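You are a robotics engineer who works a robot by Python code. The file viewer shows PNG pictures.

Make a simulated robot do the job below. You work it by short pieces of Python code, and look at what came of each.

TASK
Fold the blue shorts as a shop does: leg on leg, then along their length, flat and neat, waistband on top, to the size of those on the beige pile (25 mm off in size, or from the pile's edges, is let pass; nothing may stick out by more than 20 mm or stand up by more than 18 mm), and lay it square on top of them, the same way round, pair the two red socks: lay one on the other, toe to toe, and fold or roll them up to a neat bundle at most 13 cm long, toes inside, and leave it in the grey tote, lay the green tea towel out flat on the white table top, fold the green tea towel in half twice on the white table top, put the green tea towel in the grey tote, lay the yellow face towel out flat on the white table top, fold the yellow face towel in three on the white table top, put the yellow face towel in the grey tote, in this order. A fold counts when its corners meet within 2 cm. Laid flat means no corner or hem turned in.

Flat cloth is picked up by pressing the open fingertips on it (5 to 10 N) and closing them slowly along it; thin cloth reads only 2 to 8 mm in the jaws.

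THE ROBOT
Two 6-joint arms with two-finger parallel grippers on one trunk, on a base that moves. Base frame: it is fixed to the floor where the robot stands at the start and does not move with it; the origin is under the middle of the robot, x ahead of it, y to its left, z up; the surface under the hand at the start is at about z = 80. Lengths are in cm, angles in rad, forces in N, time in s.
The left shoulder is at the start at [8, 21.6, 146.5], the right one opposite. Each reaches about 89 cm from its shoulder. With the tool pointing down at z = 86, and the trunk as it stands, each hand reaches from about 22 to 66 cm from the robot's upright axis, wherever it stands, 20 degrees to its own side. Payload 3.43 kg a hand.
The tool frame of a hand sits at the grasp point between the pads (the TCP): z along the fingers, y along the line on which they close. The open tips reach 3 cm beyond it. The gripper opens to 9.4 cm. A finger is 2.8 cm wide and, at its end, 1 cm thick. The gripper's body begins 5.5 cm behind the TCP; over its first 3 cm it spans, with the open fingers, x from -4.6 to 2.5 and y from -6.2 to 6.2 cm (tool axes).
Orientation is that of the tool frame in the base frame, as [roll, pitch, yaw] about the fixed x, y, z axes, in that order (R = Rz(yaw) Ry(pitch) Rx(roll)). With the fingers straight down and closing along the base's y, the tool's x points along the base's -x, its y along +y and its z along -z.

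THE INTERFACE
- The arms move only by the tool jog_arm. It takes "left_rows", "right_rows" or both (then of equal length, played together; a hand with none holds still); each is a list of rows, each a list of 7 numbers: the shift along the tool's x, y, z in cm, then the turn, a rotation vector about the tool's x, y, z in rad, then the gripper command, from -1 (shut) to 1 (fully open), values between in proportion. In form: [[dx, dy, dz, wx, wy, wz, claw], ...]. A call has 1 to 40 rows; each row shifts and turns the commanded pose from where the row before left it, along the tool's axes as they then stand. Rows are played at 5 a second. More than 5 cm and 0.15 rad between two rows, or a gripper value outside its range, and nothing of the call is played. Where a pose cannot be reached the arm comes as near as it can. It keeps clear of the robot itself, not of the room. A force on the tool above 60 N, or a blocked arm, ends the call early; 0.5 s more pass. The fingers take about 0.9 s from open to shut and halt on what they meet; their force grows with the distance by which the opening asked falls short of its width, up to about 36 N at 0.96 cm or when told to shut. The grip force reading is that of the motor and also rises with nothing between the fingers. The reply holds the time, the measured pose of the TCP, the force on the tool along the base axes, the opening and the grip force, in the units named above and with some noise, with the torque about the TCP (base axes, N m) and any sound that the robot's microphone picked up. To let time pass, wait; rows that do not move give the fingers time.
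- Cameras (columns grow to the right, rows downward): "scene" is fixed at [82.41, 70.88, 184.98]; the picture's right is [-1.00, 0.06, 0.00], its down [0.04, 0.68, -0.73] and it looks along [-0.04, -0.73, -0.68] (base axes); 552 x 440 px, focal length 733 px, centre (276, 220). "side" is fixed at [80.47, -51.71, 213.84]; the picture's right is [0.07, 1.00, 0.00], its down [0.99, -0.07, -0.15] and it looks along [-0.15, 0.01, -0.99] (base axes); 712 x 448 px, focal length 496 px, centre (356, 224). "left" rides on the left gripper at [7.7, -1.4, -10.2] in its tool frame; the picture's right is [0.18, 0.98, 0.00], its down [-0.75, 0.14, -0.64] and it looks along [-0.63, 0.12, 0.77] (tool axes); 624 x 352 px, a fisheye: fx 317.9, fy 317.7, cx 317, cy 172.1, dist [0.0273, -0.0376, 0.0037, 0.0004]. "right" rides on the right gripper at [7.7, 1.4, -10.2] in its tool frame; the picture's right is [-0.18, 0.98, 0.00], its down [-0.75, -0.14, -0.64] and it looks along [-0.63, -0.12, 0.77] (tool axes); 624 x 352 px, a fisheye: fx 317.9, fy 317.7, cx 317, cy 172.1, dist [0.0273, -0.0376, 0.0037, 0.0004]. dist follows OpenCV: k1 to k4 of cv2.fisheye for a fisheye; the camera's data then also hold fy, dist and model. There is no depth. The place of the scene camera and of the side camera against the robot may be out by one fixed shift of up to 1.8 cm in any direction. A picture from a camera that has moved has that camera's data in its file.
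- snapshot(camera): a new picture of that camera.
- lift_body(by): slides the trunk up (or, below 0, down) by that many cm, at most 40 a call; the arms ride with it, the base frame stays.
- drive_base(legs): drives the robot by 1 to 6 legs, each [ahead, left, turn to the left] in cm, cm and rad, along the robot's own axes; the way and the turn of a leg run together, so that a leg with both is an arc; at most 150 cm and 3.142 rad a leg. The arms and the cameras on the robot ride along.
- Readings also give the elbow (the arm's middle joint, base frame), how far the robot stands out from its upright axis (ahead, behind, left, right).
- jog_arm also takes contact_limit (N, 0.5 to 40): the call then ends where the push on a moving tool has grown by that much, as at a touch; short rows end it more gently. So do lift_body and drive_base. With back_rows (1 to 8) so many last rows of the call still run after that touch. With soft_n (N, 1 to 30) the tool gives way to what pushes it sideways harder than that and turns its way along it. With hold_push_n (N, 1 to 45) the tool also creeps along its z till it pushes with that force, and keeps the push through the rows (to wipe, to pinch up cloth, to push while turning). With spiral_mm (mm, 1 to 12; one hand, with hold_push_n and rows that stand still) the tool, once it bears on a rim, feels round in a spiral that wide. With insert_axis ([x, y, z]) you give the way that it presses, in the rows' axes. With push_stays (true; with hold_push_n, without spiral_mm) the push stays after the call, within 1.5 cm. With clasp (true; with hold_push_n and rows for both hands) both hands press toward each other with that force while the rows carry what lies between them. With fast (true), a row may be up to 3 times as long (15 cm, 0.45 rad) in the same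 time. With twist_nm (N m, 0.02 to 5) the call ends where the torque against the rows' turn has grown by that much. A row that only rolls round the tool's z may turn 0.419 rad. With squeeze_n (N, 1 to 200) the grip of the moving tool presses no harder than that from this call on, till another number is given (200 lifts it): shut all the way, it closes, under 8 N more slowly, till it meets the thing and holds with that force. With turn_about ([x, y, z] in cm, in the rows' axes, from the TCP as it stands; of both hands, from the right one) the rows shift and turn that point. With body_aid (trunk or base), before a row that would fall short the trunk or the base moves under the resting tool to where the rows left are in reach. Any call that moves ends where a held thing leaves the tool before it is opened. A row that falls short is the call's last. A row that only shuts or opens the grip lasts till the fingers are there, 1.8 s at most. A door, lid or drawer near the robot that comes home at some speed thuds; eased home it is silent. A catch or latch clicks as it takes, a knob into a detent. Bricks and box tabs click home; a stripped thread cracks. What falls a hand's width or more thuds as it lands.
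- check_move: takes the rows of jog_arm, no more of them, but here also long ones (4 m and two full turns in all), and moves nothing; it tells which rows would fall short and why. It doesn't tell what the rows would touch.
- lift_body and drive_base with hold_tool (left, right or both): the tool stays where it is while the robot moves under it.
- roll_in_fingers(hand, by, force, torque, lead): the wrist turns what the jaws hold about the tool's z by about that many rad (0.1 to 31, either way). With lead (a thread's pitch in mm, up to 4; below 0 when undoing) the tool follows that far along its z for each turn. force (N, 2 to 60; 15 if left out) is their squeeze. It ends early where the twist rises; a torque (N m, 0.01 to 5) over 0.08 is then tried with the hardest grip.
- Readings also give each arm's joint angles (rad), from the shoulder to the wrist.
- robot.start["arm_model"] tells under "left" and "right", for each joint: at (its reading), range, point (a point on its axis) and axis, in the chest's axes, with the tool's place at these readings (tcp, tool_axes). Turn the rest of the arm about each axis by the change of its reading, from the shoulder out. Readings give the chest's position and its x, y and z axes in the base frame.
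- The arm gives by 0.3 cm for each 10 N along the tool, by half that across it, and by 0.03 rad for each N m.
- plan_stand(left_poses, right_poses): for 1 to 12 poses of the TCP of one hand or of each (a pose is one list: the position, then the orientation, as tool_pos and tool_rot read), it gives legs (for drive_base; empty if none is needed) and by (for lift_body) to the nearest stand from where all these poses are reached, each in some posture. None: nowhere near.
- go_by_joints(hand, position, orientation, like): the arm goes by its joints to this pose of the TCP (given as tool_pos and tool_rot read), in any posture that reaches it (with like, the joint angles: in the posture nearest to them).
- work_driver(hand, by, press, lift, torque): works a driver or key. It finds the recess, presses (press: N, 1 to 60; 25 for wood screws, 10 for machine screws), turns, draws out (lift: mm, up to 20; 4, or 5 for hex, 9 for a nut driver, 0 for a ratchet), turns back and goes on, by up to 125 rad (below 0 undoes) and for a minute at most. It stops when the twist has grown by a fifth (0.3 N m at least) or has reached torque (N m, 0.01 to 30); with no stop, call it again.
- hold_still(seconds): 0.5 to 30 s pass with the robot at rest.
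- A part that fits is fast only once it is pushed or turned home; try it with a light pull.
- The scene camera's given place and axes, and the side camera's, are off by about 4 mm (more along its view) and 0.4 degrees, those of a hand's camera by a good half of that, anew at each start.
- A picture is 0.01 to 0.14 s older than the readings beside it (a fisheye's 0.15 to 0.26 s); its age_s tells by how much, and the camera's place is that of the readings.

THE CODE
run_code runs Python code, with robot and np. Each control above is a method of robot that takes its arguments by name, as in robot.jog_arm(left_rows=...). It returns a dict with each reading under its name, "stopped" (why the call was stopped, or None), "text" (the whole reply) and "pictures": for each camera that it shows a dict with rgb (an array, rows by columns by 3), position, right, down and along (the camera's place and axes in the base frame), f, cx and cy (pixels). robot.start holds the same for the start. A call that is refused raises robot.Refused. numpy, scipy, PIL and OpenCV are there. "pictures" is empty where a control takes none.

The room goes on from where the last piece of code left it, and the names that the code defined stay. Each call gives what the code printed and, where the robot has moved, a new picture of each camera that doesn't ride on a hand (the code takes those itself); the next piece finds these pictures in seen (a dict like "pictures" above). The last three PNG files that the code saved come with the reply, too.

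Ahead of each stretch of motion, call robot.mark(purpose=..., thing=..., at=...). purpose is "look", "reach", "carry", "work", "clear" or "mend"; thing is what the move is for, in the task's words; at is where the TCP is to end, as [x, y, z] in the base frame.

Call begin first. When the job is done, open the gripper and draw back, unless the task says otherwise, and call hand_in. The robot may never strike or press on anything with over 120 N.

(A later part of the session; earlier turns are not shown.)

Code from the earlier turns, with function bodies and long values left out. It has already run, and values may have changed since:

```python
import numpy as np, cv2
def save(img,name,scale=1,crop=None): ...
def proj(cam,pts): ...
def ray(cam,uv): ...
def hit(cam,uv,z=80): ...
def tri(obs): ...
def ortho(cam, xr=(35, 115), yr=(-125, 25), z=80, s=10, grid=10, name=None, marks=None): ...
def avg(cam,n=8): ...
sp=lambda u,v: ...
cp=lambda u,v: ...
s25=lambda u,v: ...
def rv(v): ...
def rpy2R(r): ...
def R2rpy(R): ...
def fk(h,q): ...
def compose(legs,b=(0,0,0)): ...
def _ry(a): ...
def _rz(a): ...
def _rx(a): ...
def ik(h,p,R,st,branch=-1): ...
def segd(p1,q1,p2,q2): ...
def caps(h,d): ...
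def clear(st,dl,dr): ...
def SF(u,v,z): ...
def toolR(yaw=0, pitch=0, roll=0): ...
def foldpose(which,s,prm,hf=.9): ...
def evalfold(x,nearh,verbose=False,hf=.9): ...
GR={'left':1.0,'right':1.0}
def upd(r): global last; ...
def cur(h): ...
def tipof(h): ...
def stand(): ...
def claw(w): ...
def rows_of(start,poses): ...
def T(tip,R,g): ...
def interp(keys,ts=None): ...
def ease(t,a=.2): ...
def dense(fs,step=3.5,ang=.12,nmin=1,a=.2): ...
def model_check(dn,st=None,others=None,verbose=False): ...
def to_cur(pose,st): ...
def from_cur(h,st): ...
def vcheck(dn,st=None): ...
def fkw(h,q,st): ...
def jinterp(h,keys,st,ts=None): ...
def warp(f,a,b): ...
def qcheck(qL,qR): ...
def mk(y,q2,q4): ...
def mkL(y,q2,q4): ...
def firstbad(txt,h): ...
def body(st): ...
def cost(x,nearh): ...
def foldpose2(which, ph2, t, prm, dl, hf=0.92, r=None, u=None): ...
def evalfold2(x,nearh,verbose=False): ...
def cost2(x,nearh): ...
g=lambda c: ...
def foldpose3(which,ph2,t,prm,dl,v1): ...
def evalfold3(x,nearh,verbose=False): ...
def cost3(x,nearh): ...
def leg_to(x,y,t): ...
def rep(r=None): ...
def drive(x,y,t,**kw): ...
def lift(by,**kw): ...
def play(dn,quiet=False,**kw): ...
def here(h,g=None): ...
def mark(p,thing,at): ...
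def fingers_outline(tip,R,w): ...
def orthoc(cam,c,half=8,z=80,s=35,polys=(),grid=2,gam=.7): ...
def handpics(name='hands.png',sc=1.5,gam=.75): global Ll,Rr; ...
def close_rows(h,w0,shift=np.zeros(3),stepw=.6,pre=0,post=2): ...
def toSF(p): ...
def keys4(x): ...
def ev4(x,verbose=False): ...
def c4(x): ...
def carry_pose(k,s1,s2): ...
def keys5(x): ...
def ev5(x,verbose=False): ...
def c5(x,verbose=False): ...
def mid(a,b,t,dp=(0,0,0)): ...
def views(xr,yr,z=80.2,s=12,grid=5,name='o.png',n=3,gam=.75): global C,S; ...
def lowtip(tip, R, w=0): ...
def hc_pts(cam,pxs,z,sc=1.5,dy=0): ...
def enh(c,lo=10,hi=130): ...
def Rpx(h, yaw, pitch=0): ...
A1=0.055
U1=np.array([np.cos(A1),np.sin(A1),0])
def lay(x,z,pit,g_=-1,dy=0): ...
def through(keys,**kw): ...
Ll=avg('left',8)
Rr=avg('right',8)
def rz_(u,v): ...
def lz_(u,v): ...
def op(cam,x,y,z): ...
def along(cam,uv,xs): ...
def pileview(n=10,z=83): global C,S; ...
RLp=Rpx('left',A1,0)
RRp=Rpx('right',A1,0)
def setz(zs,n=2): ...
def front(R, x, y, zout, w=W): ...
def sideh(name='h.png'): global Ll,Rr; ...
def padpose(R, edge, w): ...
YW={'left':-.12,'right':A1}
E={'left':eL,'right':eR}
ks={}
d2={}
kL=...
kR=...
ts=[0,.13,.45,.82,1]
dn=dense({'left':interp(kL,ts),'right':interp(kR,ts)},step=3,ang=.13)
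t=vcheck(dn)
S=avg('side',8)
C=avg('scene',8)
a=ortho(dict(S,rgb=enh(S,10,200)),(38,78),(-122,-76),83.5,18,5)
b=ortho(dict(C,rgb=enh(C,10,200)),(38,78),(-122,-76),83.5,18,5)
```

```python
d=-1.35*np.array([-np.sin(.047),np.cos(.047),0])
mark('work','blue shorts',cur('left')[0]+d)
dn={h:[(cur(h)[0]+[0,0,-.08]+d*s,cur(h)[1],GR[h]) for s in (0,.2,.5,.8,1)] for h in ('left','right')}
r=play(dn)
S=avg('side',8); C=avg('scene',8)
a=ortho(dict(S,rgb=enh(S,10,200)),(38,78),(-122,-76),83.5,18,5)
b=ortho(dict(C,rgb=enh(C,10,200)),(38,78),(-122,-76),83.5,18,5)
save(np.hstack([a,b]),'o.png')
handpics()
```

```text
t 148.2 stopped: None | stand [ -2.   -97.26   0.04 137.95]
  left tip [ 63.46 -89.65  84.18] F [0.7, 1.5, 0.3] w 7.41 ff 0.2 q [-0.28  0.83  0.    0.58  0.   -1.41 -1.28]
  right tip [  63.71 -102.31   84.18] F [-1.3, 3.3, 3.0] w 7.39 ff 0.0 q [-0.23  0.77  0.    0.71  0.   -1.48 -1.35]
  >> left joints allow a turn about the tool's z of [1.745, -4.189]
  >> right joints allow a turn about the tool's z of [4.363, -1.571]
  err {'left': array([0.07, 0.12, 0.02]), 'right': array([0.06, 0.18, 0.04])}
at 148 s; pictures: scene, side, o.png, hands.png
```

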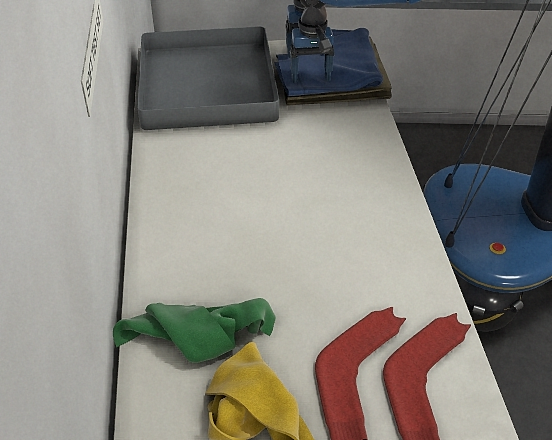

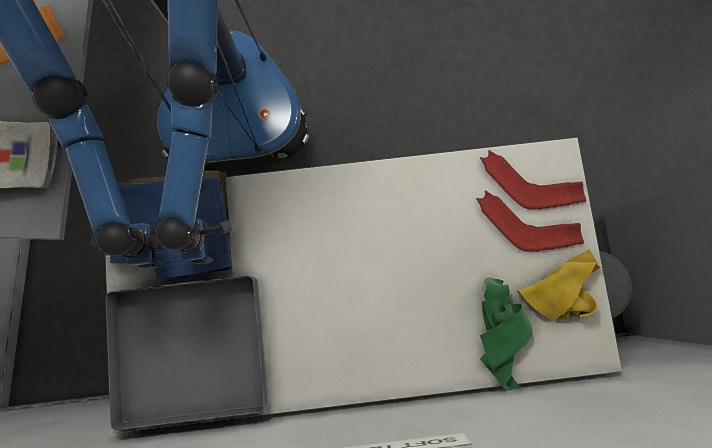

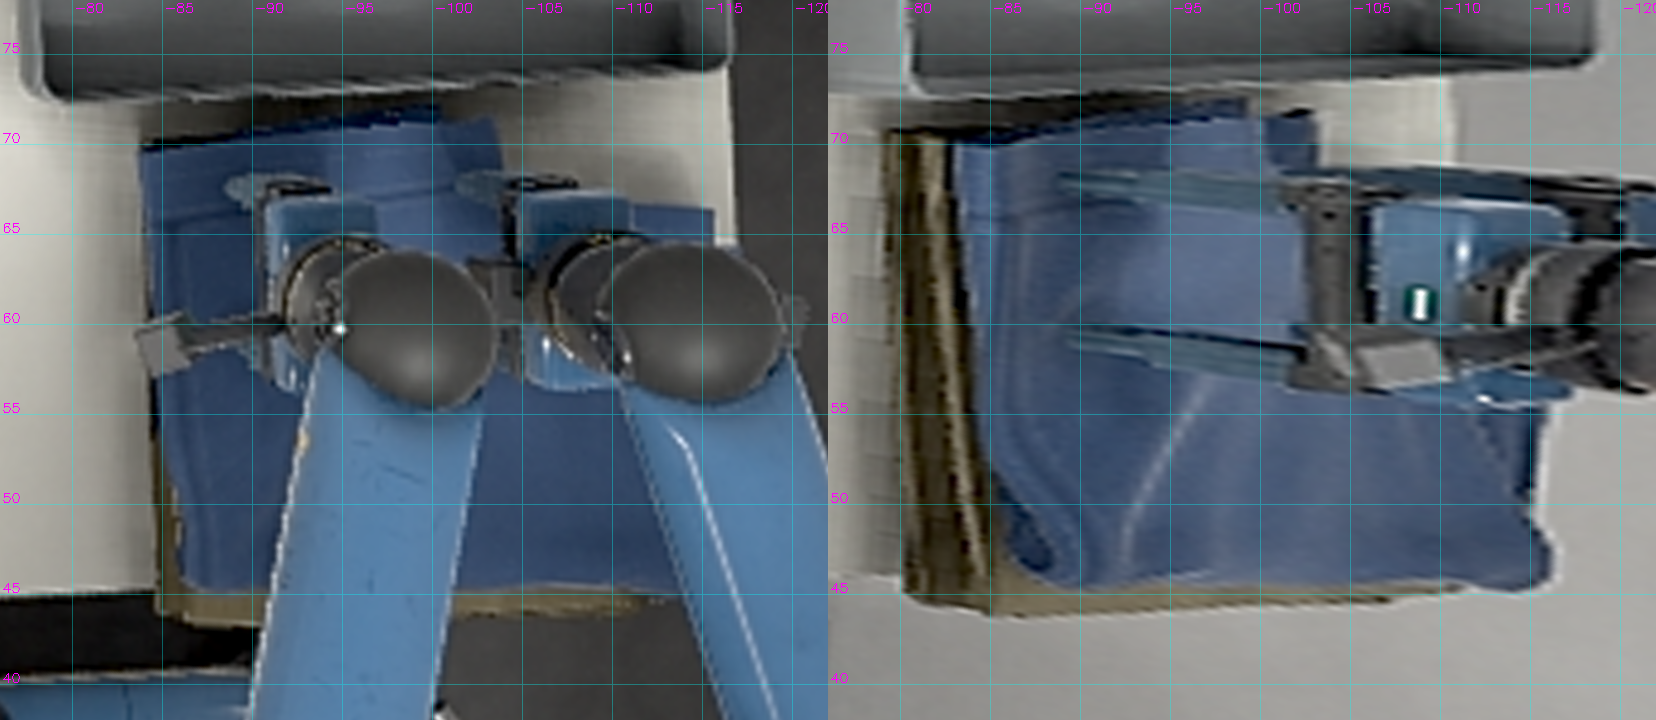

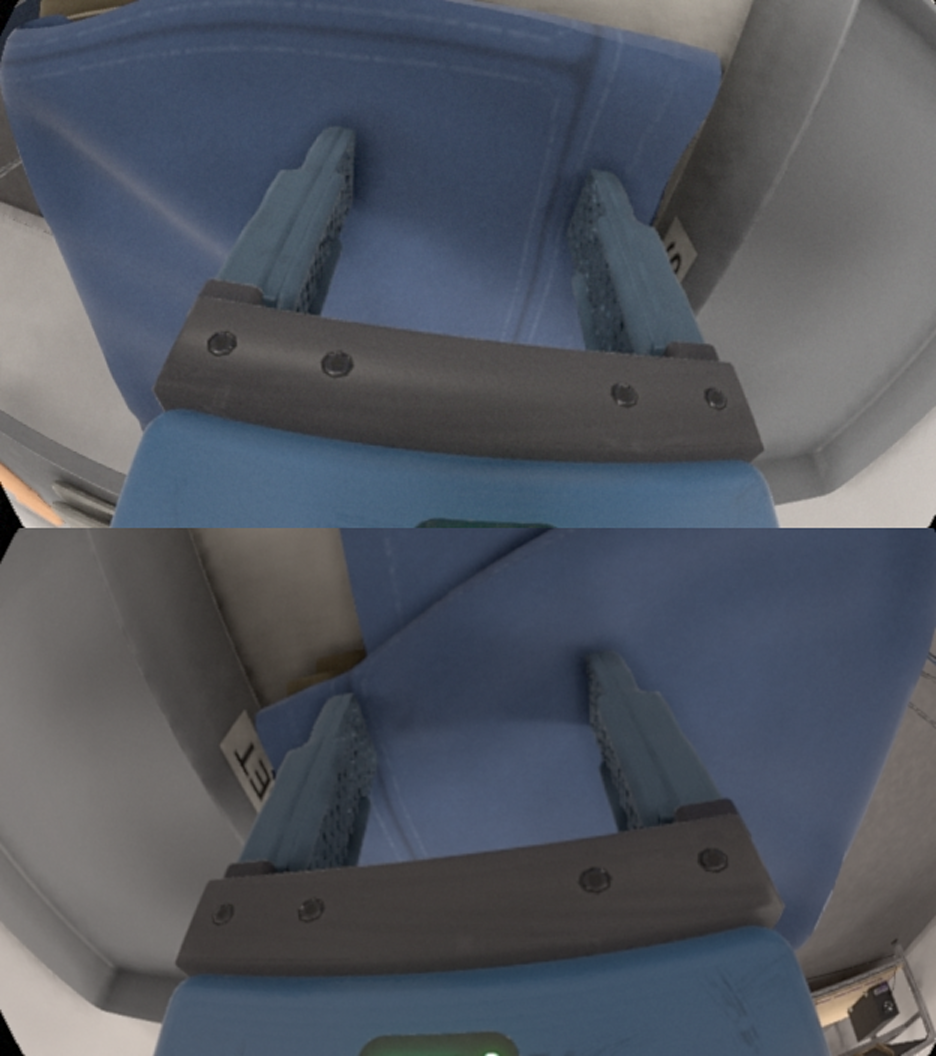

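```python
d=-.85*np.array([-np.sin(.047),np.cos(.047),0])
mark('work','blue shorts',cur('left')[0]+d)
dn={h:[(cur(h)[0]+[0,0,-.04]+d*s,cur(h)[1],GR[h]) for s in (.3,.7,1,1)] for h in ('left','right')}
r=play(dn)
tl=np.array([47.5,-89.0,90.]); tr=np.array([47.0,-111.0,90.])
fs={}
for h,t,R in (('left',tl,RLp),('right',tr,RRp)):
    a=here(h); b=T(t,R,-1.)
    fs[h]=interp([a,(a[0]+[0,0,2.5],a[1],a[2]),mid(a,b,.45,(0,0,3.2)),b])
dn=dense(fs,2.8); print(len(dn['left']),model_check(dn)); tx=vcheck(dn); print(tx[:200])
if 'short' not in tx:
    mark('reach','blue shorts',tr+[0,0,3]); play(dn)
S=avg('side',8); C=avg('scene',8)
a=ortho(dict(S,rgb=enh(S,10,200)),(38,78),(-122,-76),83.5,18,5)
b=ortho(dict(C,rgb=enh(C,10,200)),(38,78),(-122,-76),83.5,18,5)
save(np.hstack([a,b]),'o.png')
handpics()
```

```text
t 149.4 stopped: None | stand [ -2.03 -97.25   0.04 137.95]
  left tip [ 63.54 -90.49  84.15] F [1.6, 1.5, 2.2] w 7.41 ff 0.4 q [-0.3   0.86  0.    0.52  0.   -1.38 -1.26]
  right tip [  63.73 -103.19   84.2 ] F [-0.7, 2.5, 2.8] w 7.39 ff 0.1 q [-0.22  0.76  0.    0.73  0.   -1.49 -1.37]
  >> left joints allow a turn about the tool's z of [1.745, -4.189]
  >> right joints allow a turn about the tool's z of [4.363, -1.571]
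  err {'left': array([0.04, 0.01, 0.01]), 'right': array([-0.02, -0.03,  0.06])}
12 ((np.float64(-0.01), 'right', 11, array([-0.14,  0.19,  0.  ,  1.82, -0.  , -2.02, -1.44]), np.float64(-20.7)), (np.float64(3.7), 'Lfa-Rwr', 1))
every row is in reach
t 152.3 stopped: None | stand [ -1.95 -97.32   0.04 137.95]
  left tip [ 47.53 -89.14  89.86] F [0.9, 0.4, -0.9] w 0.0 ff 26.6 q [-0.36  0.29  0.    1.68  0.   -1.97 -1.2 ]
  right tip [  47.01 -111.04   89.76] F [-0.1, 0.1, 0.5] w 0.0 ff 27.9 q [-0.14  0.19  0.    1.83 -0.   -2.01 -1.44]
  >> left joints allow a turn about the tool's z of [1.745, -4.189]
  >> right joints allow a turn about the tool's z of [4.363, -1.571]
  err {'left': array([ 0.03, -0.13, -0.14]), 'right': array([ 0.01, -0.04, -0.24])}
at 152 s; pictures: scene, side, o.png, hands.png
```

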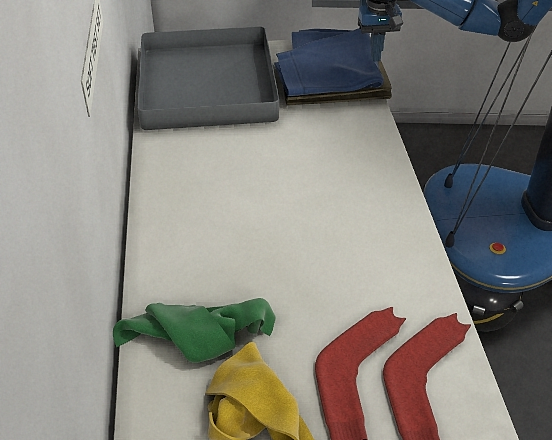

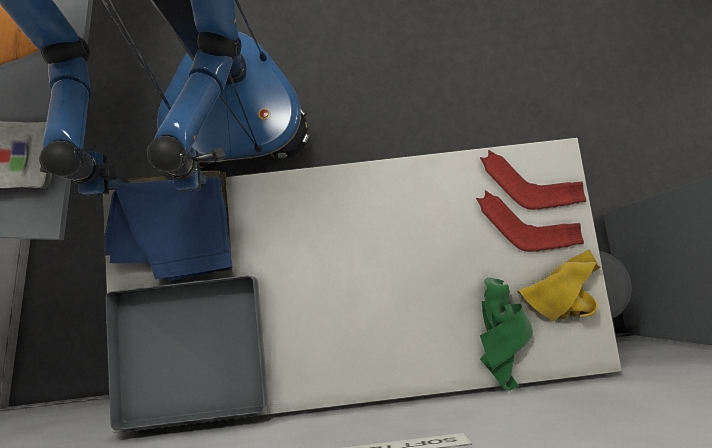

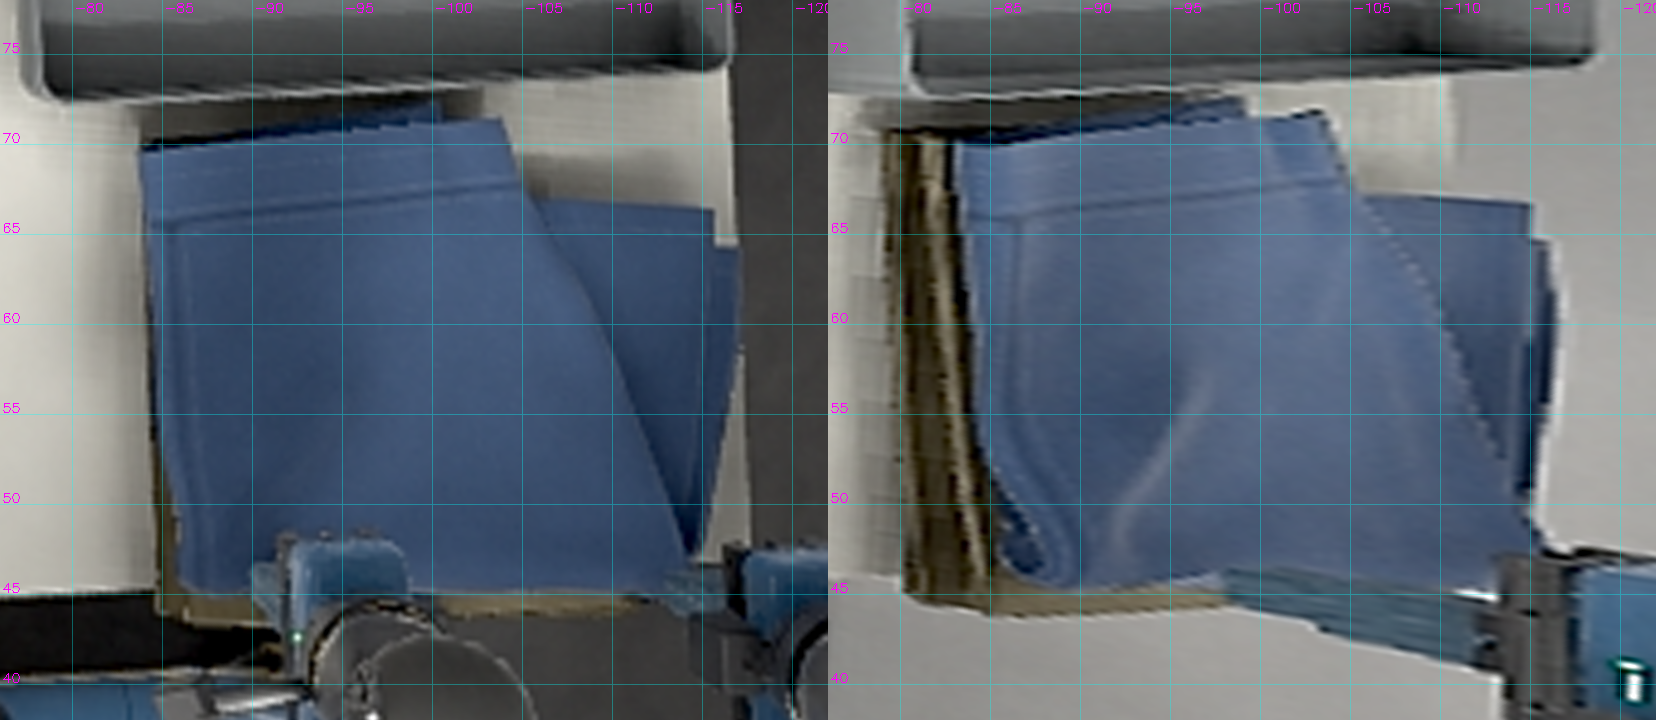

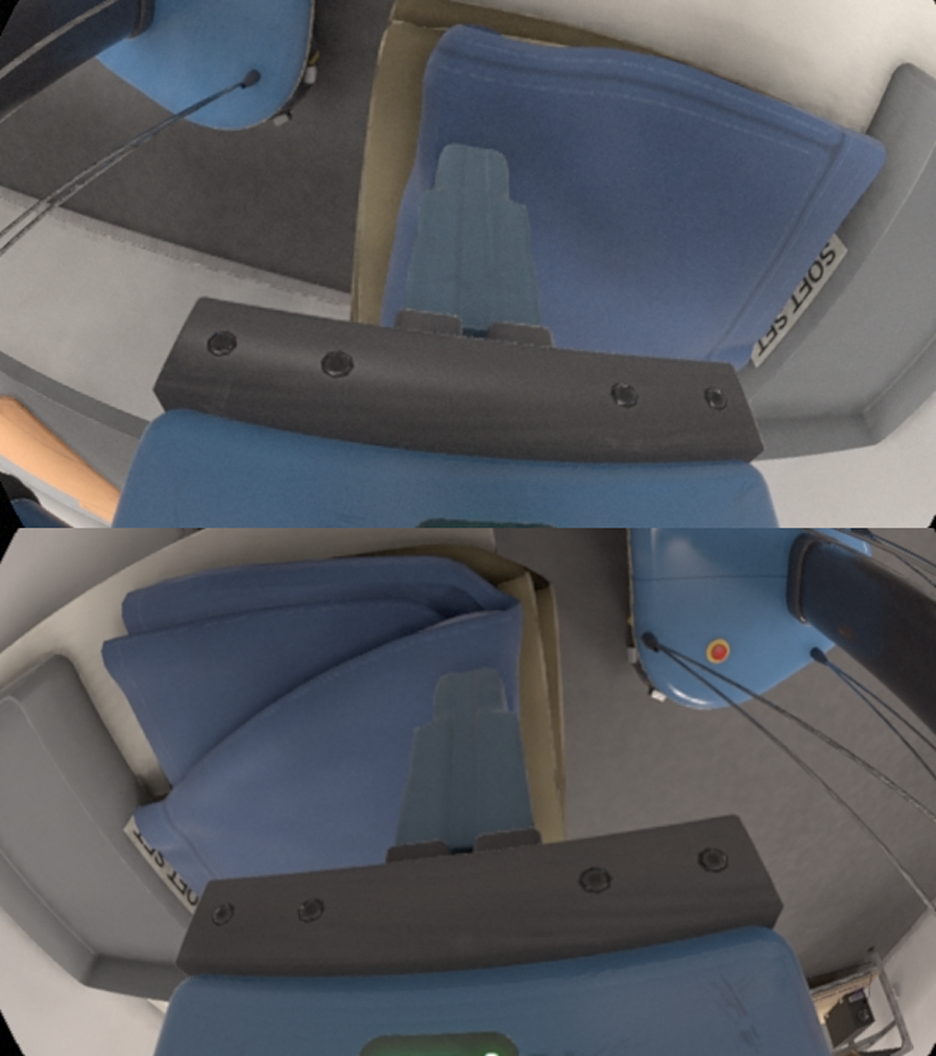

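```python
def px(u,v,dy=0,sc=1.5): return ((u+.5)/sc-.5,(v-dy+.5)/sc-.5)
def oS(cam,x,y,z): return proj(cam,[x,y,z])
for n,obs in dict(
 lowhem=[(Rr,px(125,598,528)),(S,oS(S,64.2,-117.2,83.5))],
 uphem=[(Rr,px(104,645,528)),(S,oS(S,66.3,-115.7,83.5))],
 wbL=[(Ll,px(884,150)),(S,oS(S,69.6,-83.7,83.5))],
 wbL2=[(Ll,px(884,150)),(C,oS(C,69.9,-83.2,83.5))],
 wbR=[(Rr,px(133,812,528)),(S,oS(S,71.3,-103.8,83.5))],
 wbR2=[(C,oS(C,71.6,-103.4,83.5)),(S,oS(S,71.3,-103.8,83.5))],
 ear=[(Rr,px(519,605,528)),(C,oS(C,46.5,-116.2,83.5))],
 foldL=[(Ll,px(432,62)),(C,oS(C,46.5,-89.5,83.5))],
 ).items():
    p,e=tri(obs); print(n,p.round(2),np.round(e,2))
save(np.vstack([enh(Ll,10,200)[0:140,240:624],enh(Rr,10,200)[0:140,40:424]]),'h.png',4)
```

```text
lowhem [  64.06 -117.     83.31] [0.29 0.29]
uphem [  66.22 -115.18   83.96] [0.3 0.3]
wbL [ 69.68 -83.57  84.36] [0.08 0.08]
wbL2 [ 70.07 -83.51  83.68] [0.37 0.37]
wbR [  71.32 -103.65   83.84] [0.02 0.02]
wbR2 [  71.42 -103.92   83.2 ] [0.14 0.14]
ear [  46.11 -113.01   85.24] [0.98 0.98]
foldL [ 46.06 -87.45  84.6 ] [0.87 0.87]
at 152 s; pictures: h.png
```

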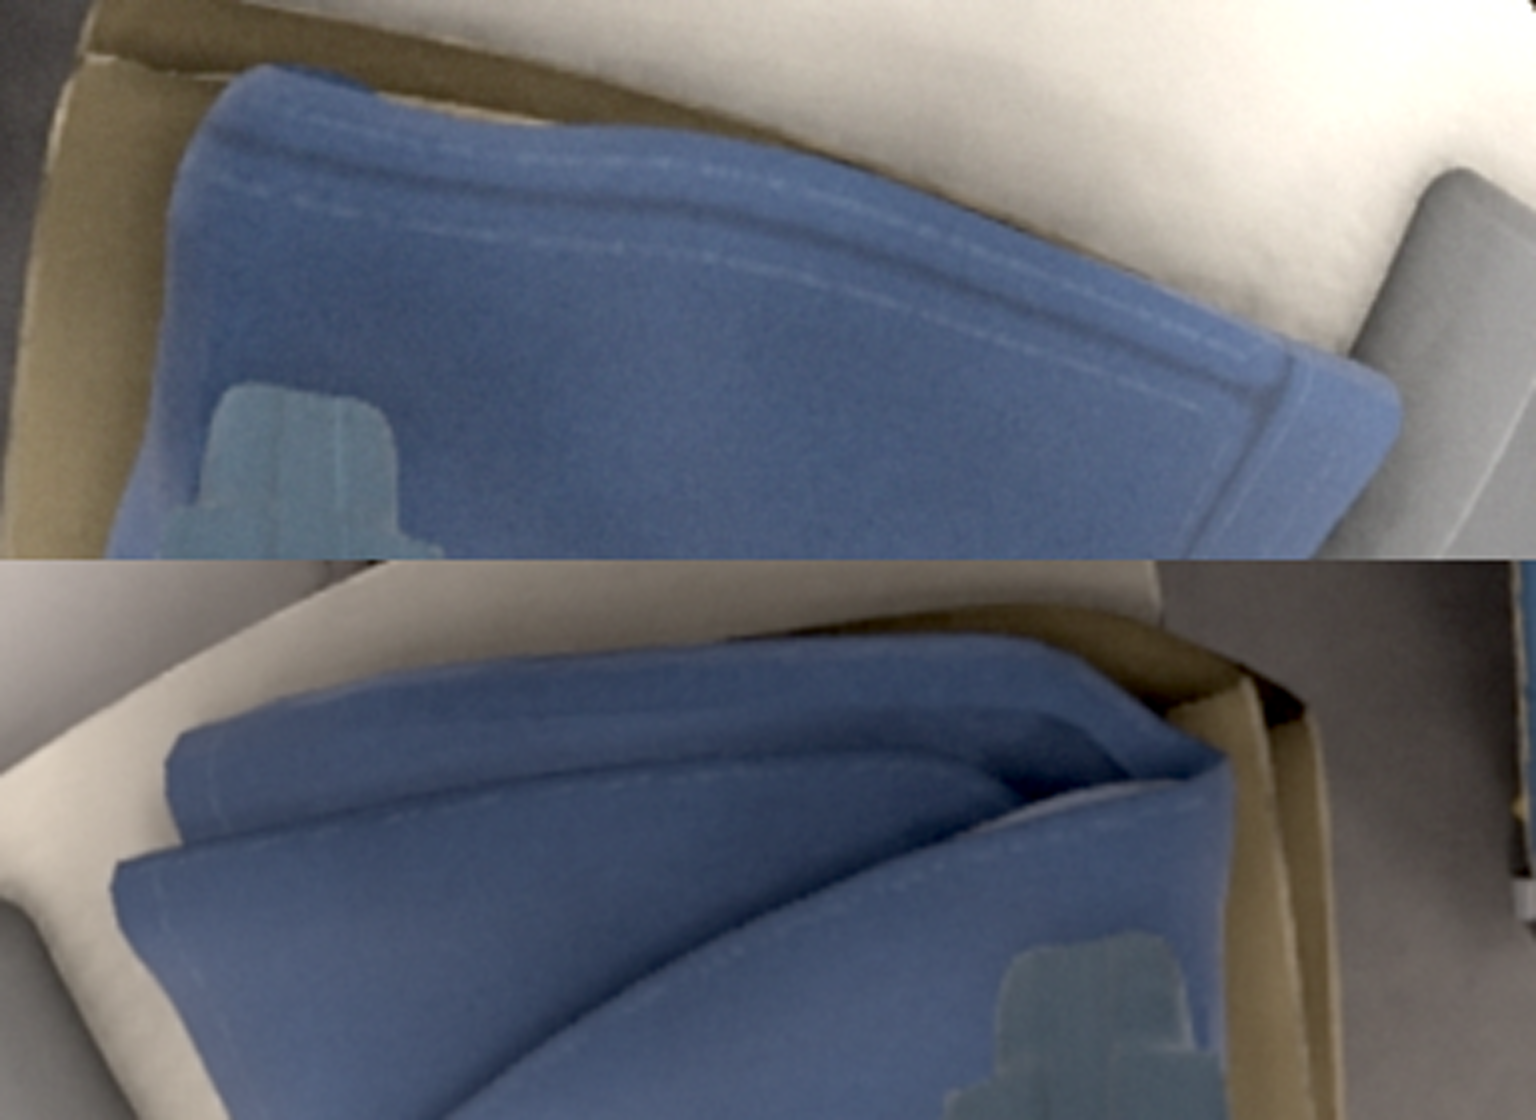

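```python
tl=np.array([47.0,-88.3,84.9]); tr=np.array([46.8,-111.8,84.9])
fs={h:interp([here(h),T(t,R,-1.)]) for h,t,R in (('left',tl,RLp),('right',tr,RRp))}
dn=dense(fs,1.6); mark('work','blue shorts',tr+[0,0,2.3]); play(dn,quiet=True)
r=play({h:[here(h)]*7 for h in fs},hold_push_n=9)
handpics()
```

```text
t 155.2 stopped: None | stand [ -2.1  -97.31   0.04 137.96]
  left tip [ 47.02 -88.3   84.18] F [1.9, -0.7, 6.7] w 0.0 ff 26.7 q [-0.34  0.24  0.    1.57 -0.   -1.81 -1.22]
  right tip [  46.78 -111.81   84.01] F [-1.3, -0.8, 7.4] w 0.0 ff 27.9 q [-0.12  0.14  0.    1.7   0.   -1.84 -1.46]
  >> left_mean force [2.34, -0.64, 4.05]
  >> right_mean force [-0.81, -0.39, 3.2]
  >> left joints allow a turn about the tool's z of [1.745, -4.189]
  >> right joints allow a turn about the tool's z of [4.363, -1.396]
  err {'left': array([ 0.01, -0.06, -0.78]), 'right': array([ 0.  ,  0.03, -0.88])}
at 155 s; pictures: scene, side, hands.png
```

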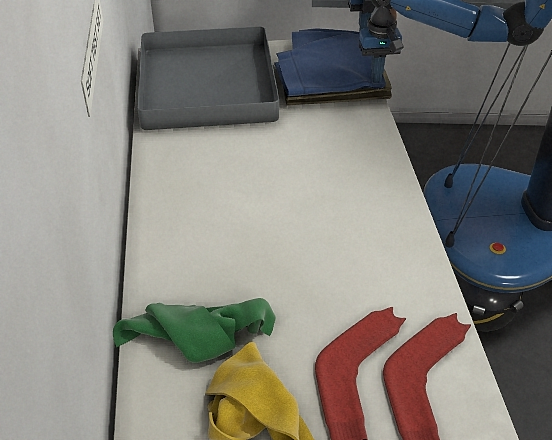

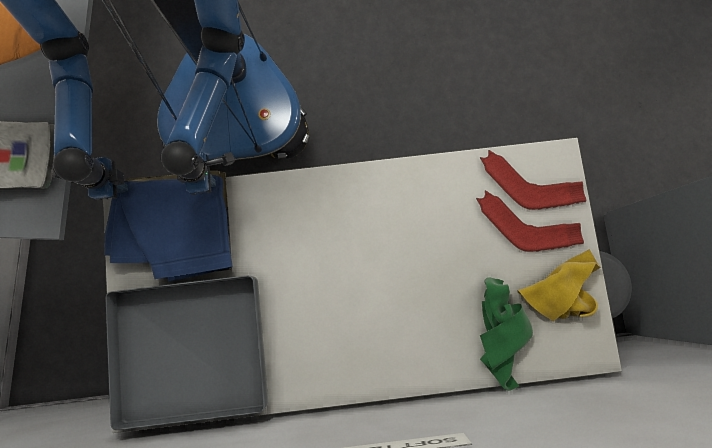

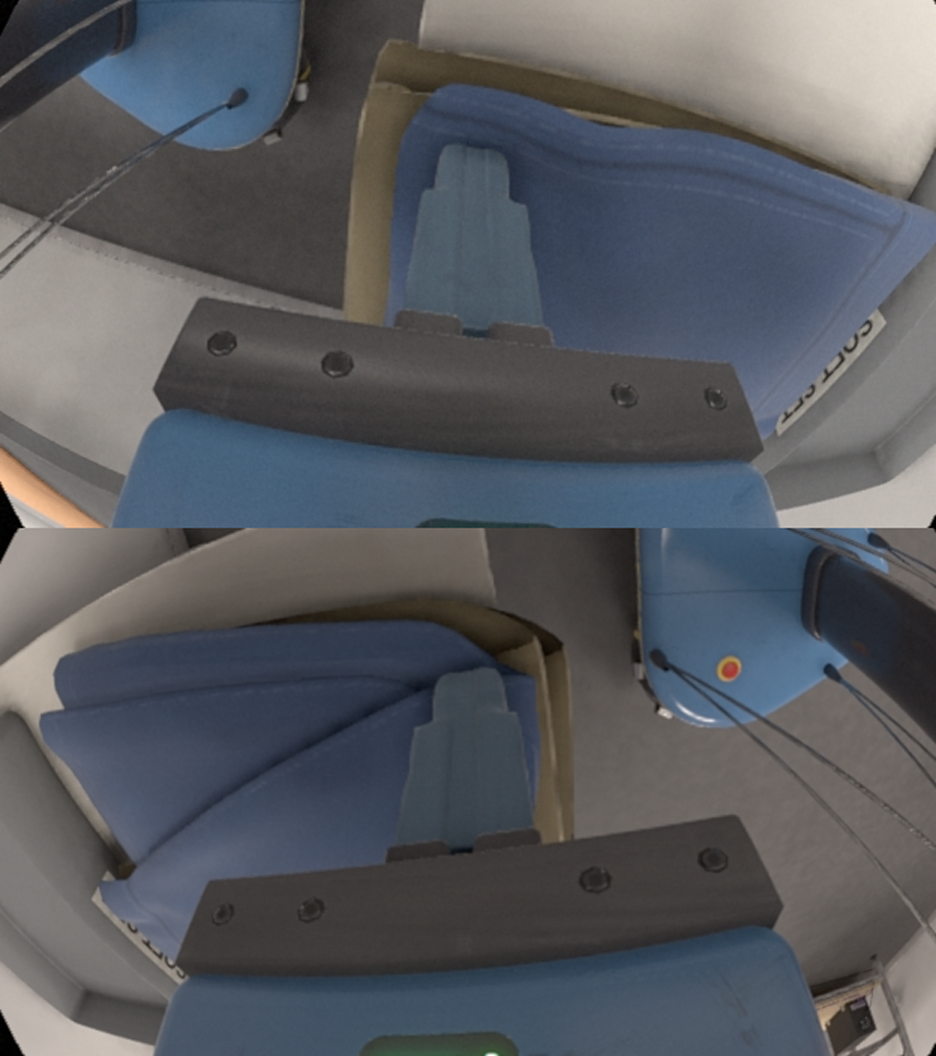

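```python
tl=np.array([47.2,-93.3,89.0]); tr=np.array([47.3,-106.5,89.0])
fs={}
for h,t,R in (('left',tl,RLp),('right',tr,RRp)):
    a=here(h); b=T(t,R,-1.)
    fs[h]=interp([a,(a[0]+[0,0,3.5],a[1],a[2]),b])
dn=dense(fs,2.2); print(model_check(dn))
mark('reach','blue shorts',tr+[0,0,3]); play(dn)
S=avg('side',8); C=avg('scene',10)
a=ortho(dict(S,rgb=enh(S,10,200)),(38,78),(-122,-76),83.5,18,5)
b=ortho(dict(C,rgb=enh(C,10,200)),(38,78),(-122,-76),83.5,18,5)
save(np.hstack([a,b]),'o.png')
handpics()
```

```text
((np.float64(0.03), 'right', 4, array([-0.18,  0.19,  0.  ,  1.79, -0.  , -1.97, -1.4 ]), np.float64(-19.8)), (np.float64(4.2), 'Lfa-Rfa', 6))
t 157.2 stopped: None | stand [ -1.95 -97.33   0.04 137.95]
  left tip [ 47.2  -93.24  88.69] F [1.1, 0.6, -0.2] w 0.0 ff 26.6 q [-0.45  0.31  0.    1.61 -0.   -1.92 -1.11]
  right tip [  47.36 -106.54   88.73] F [-0.9, -0.4, -0.3] w 0.0 ff 28.0 q [-0.24  0.22  0.    1.75 -0.   -1.97 -1.34]
  >> left joints allow a turn about the tool's z of [1.745, -4.014]
  >> right joints allow a turn about the tool's z of [4.189, -1.571]
  err {'left': array([ 0.  ,  0.05, -0.31]), 'right': array([ 0.05, -0.03, -0.27])}
at 157 s; pictures: scene, side, o.png, hands.png
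```

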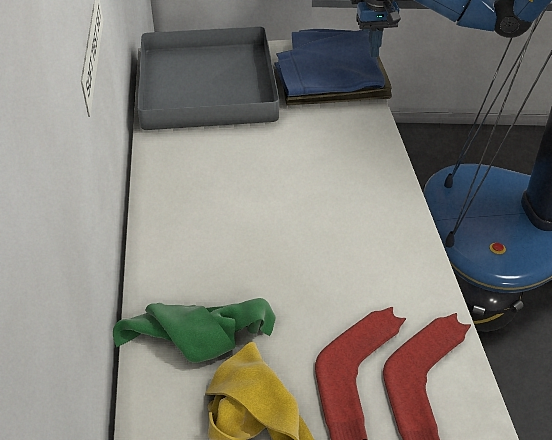

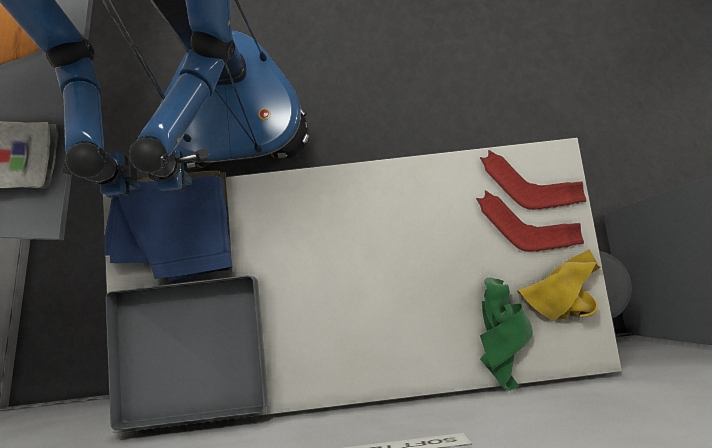

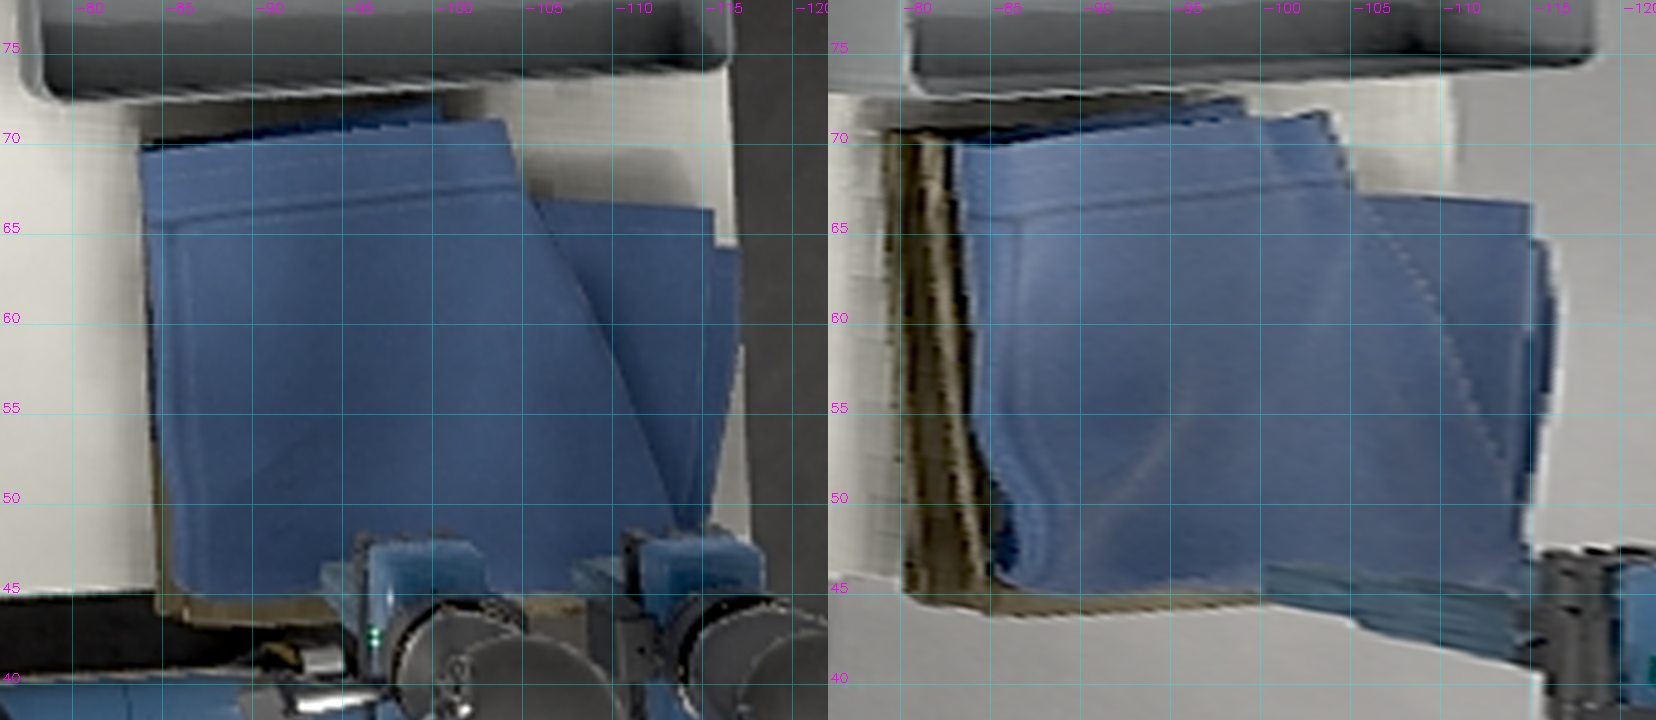

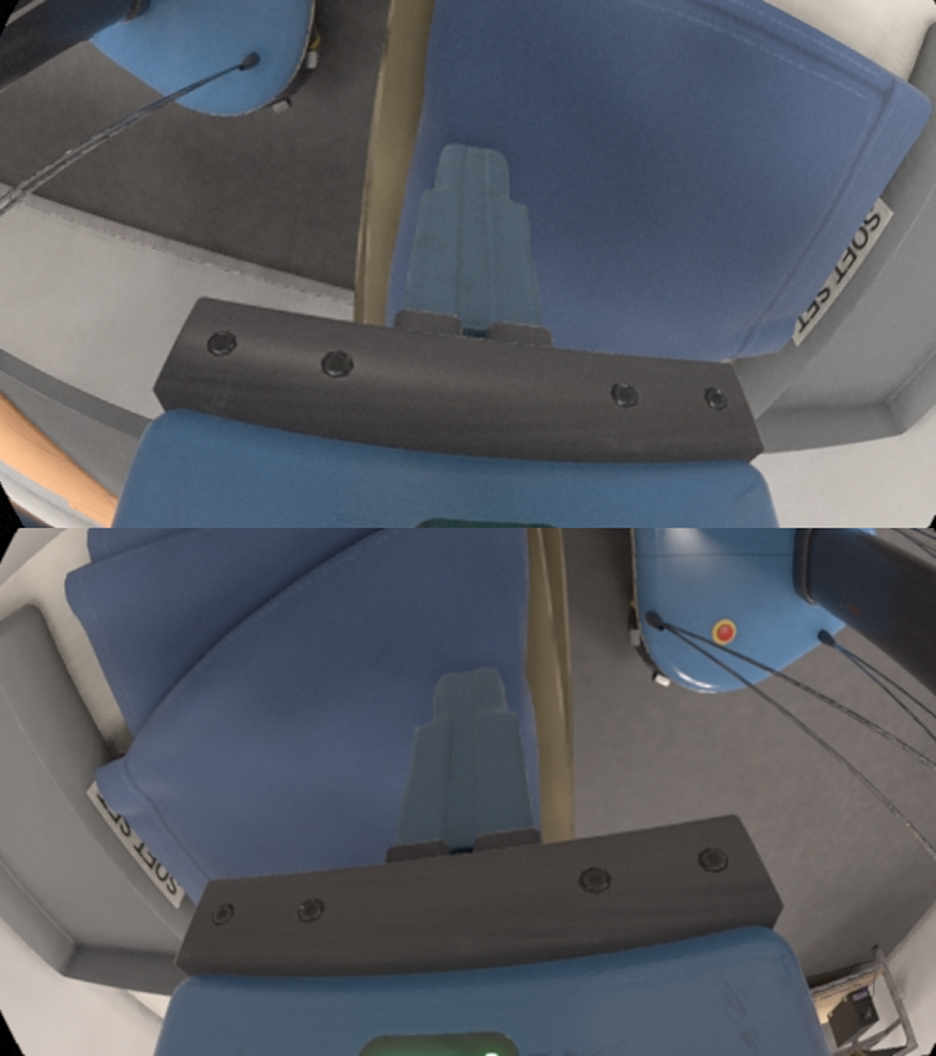

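```python
tl=np.array([47.6,-93.3,84.9]); tr=np.array([48.0,-106.3,84.9])
fs={h:interp([here(h),T(t,R,-1.)]) for h,t,R in (('left',tl,RLp),('right',tr,RRp))}
dn=dense(fs,1.6); mark('work','blue shorts',tr+[0,0,2.3]); play(dn,quiet=True)
r=play({h:[here(h)]*6 for h in fs},hold_push_n=9)
views((36,80),(-24,20),80.3,18,2,n=8)
save(S,'s.png',5,(465,140,600,265))
```

```text
t 160.0 stopped: None | stand [ -2.1  -97.34   0.04 137.96]
  left tip [ 47.52 -93.38  84.12] F [-0.9, -2.1, 8.3] w 0.0 ff 26.8 q [-0.44  0.3   0.    1.48  0.   -1.78 -1.12]
  right tip [  47.96 -106.28   84.28] F [0.9, 0.7, 6.6] w 0.0 ff 28.5 q [-0.24  0.22  0.    1.61  0.   -1.83 -1.34]
  >> left_mean force [-0.26, -1.27, 4.22]
  >> right_mean force [0.19, 0.46, 3.82]
  >> left joints allow a turn about the tool's z of [1.745, -4.014]
  >> right joints allow a turn about the tool's z of [4.189, -1.571]
  err {'left': array([-0.05,  0.02, -0.83]), 'right': array([ 0.03,  0.02, -0.64])}
at 160 s; pictures: scene, side, o.png, s.png
```

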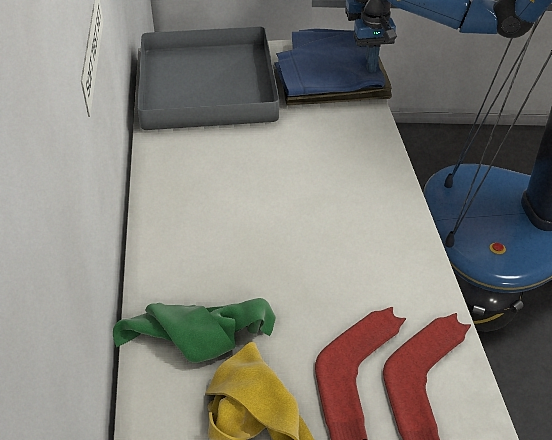

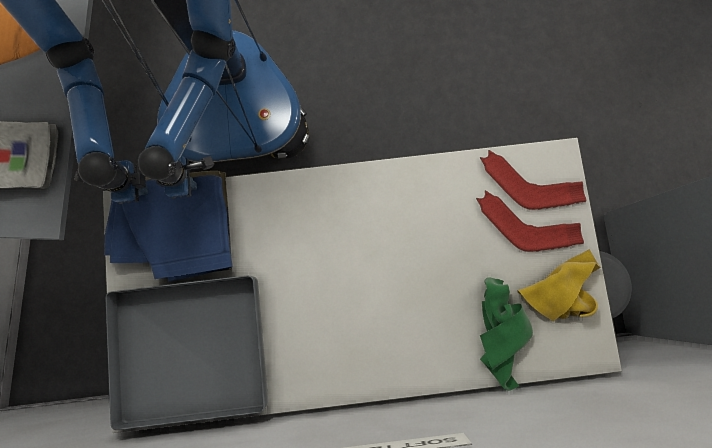

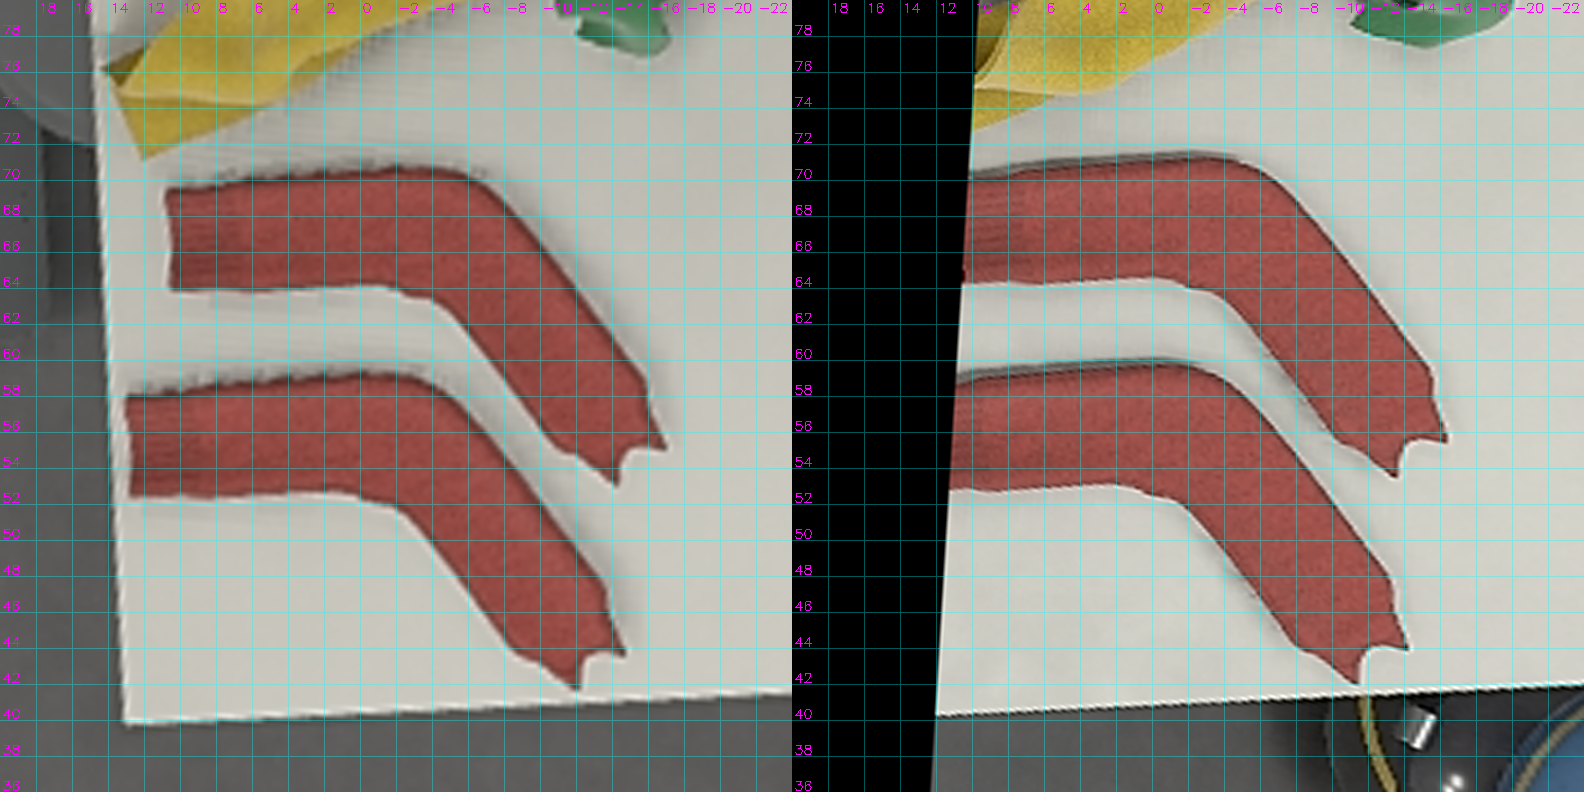

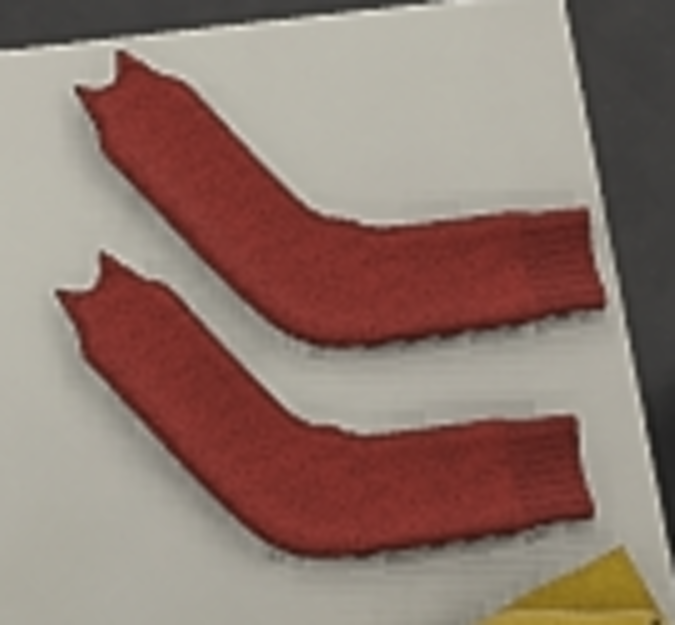

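```python
from scipy import ndimage as ndi
def redmask(cam,xr,yr,z,s):
    im=ortho(cam,xr,yr,z,s,0).astype(float); return np.clip((im[...,0]-im[...,1])/np.maximum(im[...,0],1)/.5,0,1)
for cam in (S,C):
    m=redmask(cam,(38,74),(-20,16),80.3,10); lb,n=ndi.label(m>.55)
    for i in range(1,n+1):
        if (lb==i).sum()>3000:
            c=np.array(ndi.center_of_mass(lb==i)); print('centre',74-(c[0]+.5)/10,16-(c[1]+.5)/10,'area',(lb==i).sum()/100)
DAB=np.array([11.5,-2.2,0])
PC=np.array([55.5,10.1,80.5]); PT=np.array([45.9,-10.6,80.5])
YC=.064; YT=np.arctan2(.62,.785)-np.pi/2
for st in ([4,-3,.04,138],[6,-3,.04,141],[8,-3,.04,141],[8,-3,.04,143]):
    st=np.array(st,float); print(st)
    for yt in (YT,YT+np.pi):
      out=[]
      for d in ([0,0,0],[0,0,10],DAB+[5,-2,10],DAB):
        out.append([round(ik(h,*T(p+d,R,0)[:2],st)[1],2) for h,p,R in (('left',PC,toolR(YC)),('right',PT,toolR(yt)))])
      print('  ',round(yt,2),out)
```

```text
centre 64.31063394683027 -3.7426687116564423 area 195.6
centre 52.86572072533552 -1.4901649421165857 area 195.22
centre 64.69684388740082 -3.557777833931368 area 197.87
centre 53.0893253063173 -1.9423990876783535 area 188.53
[  4.    -3.     0.04 138.  ]
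   -0.9 [[np.float64(0.32), np.float64(0.25)], [np.float64(0.02), np.float64(-0.06)], [np.float64(0.16), np.float64(0.1)], [np.float64(0.2), np.float64(0.33)]]
   2.24 [[np.float64(0.32), np.float64(0.25)], [np.float64(0.02), np.float64(-0.06)], [np.float64(0.16), np.float64(0.1)], [np.float64(0.2), np.float64(0.33)]]
[  6.    -3.     0.04 141.  ]
   -0.9 [[np.float64(0.4), np.float64(0.34)], [np.float64(0.09), np.float64(0.03)], [np.float64(0.23), np.float64(0.16)], [np.float64(0.2), np.float64(0.4)]]
   2.24 [[np.float64(0.4), np.float64(0.34)], [np.float64(0.09), np.float64(0.03)], [np.float64(0.23), np.float64(0.16)], [np.float64(0.2), np.float64(0.4)]]
[  8.    -3.     0.04 141.  ]
   -0.9 [[np.float64(0.38), np.float64(0.34)], [np.float64(0.07), np.float64(0.02)], [np.float64(0.38), np.float64(0.13)], [np.float64(0.37), np.float64(0.38)]]
   2.24 [[np.float64(0.38), np.float64(0.34)], [np.float64(0.07), np.float64(0.02)], [np.float64(0.38), np.float64(0.13)], [np.float64(0.37), np.float64(0.38)]]
[  8.    -3.     0.04 143.  ]
   -0.9 [[np.float64(0.44), np.float64(0.4)], [np.float64(0.13), np.float64(0.09)], [np.float64(0.32), np.float64(0.19)], [np.float64(0.25), np.float64(0.45)]]
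   2.24 [[np.float64(0.44), np.float64(0.4)], [np.float64(0.13), np.float64(0.09)], [np.float64(0.32), np.float64(0.19)], [np.float64(0.25), np.float64(0.45)]]
at 160 s; pictures: none, as the robot has not moved
```

```python
ST=np.array([7,-3,.04,142.]); YT2=YT+np.pi
RC=toolR(YC); RT=toolR(YT2)
mark('clear','blue shorts',cur('right')[0]+[0,0,4]); lift(ST[3]-stand()[3])
fs={}
for h,p,R in (('left',PC,RC),('right',PT,RT)):
    a=here(h); b=to_cur(T([p[0],p[1],89.5],R,claw(3.6)),ST)
    fs[h]=interp([a,mid(a,b,.4,(0,0,1.2)),b])
dn=dense(fs,3,.13); print(len(dn['left']),model_check(dn)); tx=vcheck(dn); print(tx[:300])
if 'short' not in tx:
    mark('reach','red socks',[PT[0],PT[1],92.5]); play(dn); drive(*ST[:3])
    handpics(); pileview()
```

```text
t 161.2 stopped: None | stand [ -1.87 -97.32   0.04 141.95]
  left tip [ 47.53 -93.33  87.68] F [1.5, -0.6, -1.8] w 0.0 ff 26.9 q [-0.44  0.3   0.    1.47  0.   -1.78 -1.12]
  right tip [  48.03 -106.3    88.  ] F [-1.9, 0.7, -0.3] w 0.0 ff 28.0 q [-0.24  0.21  0.    1.61  0.   -1.83 -1.34]
16 ((np.float64(0.08), 'right', 10, array([-0.34,  0.02,  0.  ,  1.9 ,  0.  , -1.92, -1.69]), np.float64(-22.6)), (np.float64(4.1), 'Lfa-Rwr', 0))
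every row is in reach
t 164.8 stopped: None | stand [ -1.95 -97.33   0.04 141.96]
  left tip [ 46.62 -84.13  89.53] F [0.6, -0.7, -1.2] w 3.61 ff 0.0 q [-0.25  0.2   0.    1.67  0.   -1.87  0.27]
  right tip [  36.98 -104.81   89.54] F [0.0, 0.6, 0.4] w 3.52 ff 0.1 q [-0.39 -0.05  0.    1.98 -0.   -1.92 -1.81]
  >> left joints allow a turn about the tool's z of [3.142, -2.618]
  >> right joints allow a turn about the tool's z of [4.712, -1.047]
  err {'left': array([ 0.01, -0.01,  0.08]), 'right': array([-0.09,  0.03,  0.09])}
t 170.1 stopped: None | stand [  6.84  -2.7    0.05 141.96]
  left tip [55.39 10.6  89.54] F [0.1, -0.6, 0.2] w 3.61 ff 0.1 q [-0.25  0.2   0.    1.67  0.   -1.87  0.27]
  right tip [ 45.8  -10.07  89.54] F [-0.8, 1.0, -0.7] w 3.52 ff 0.0 q [-0.39 -0.05  0.    1.98 -0.   -1.92 -1.81]
at 170 s; pictures: scene, side, hands.png, o.png
```

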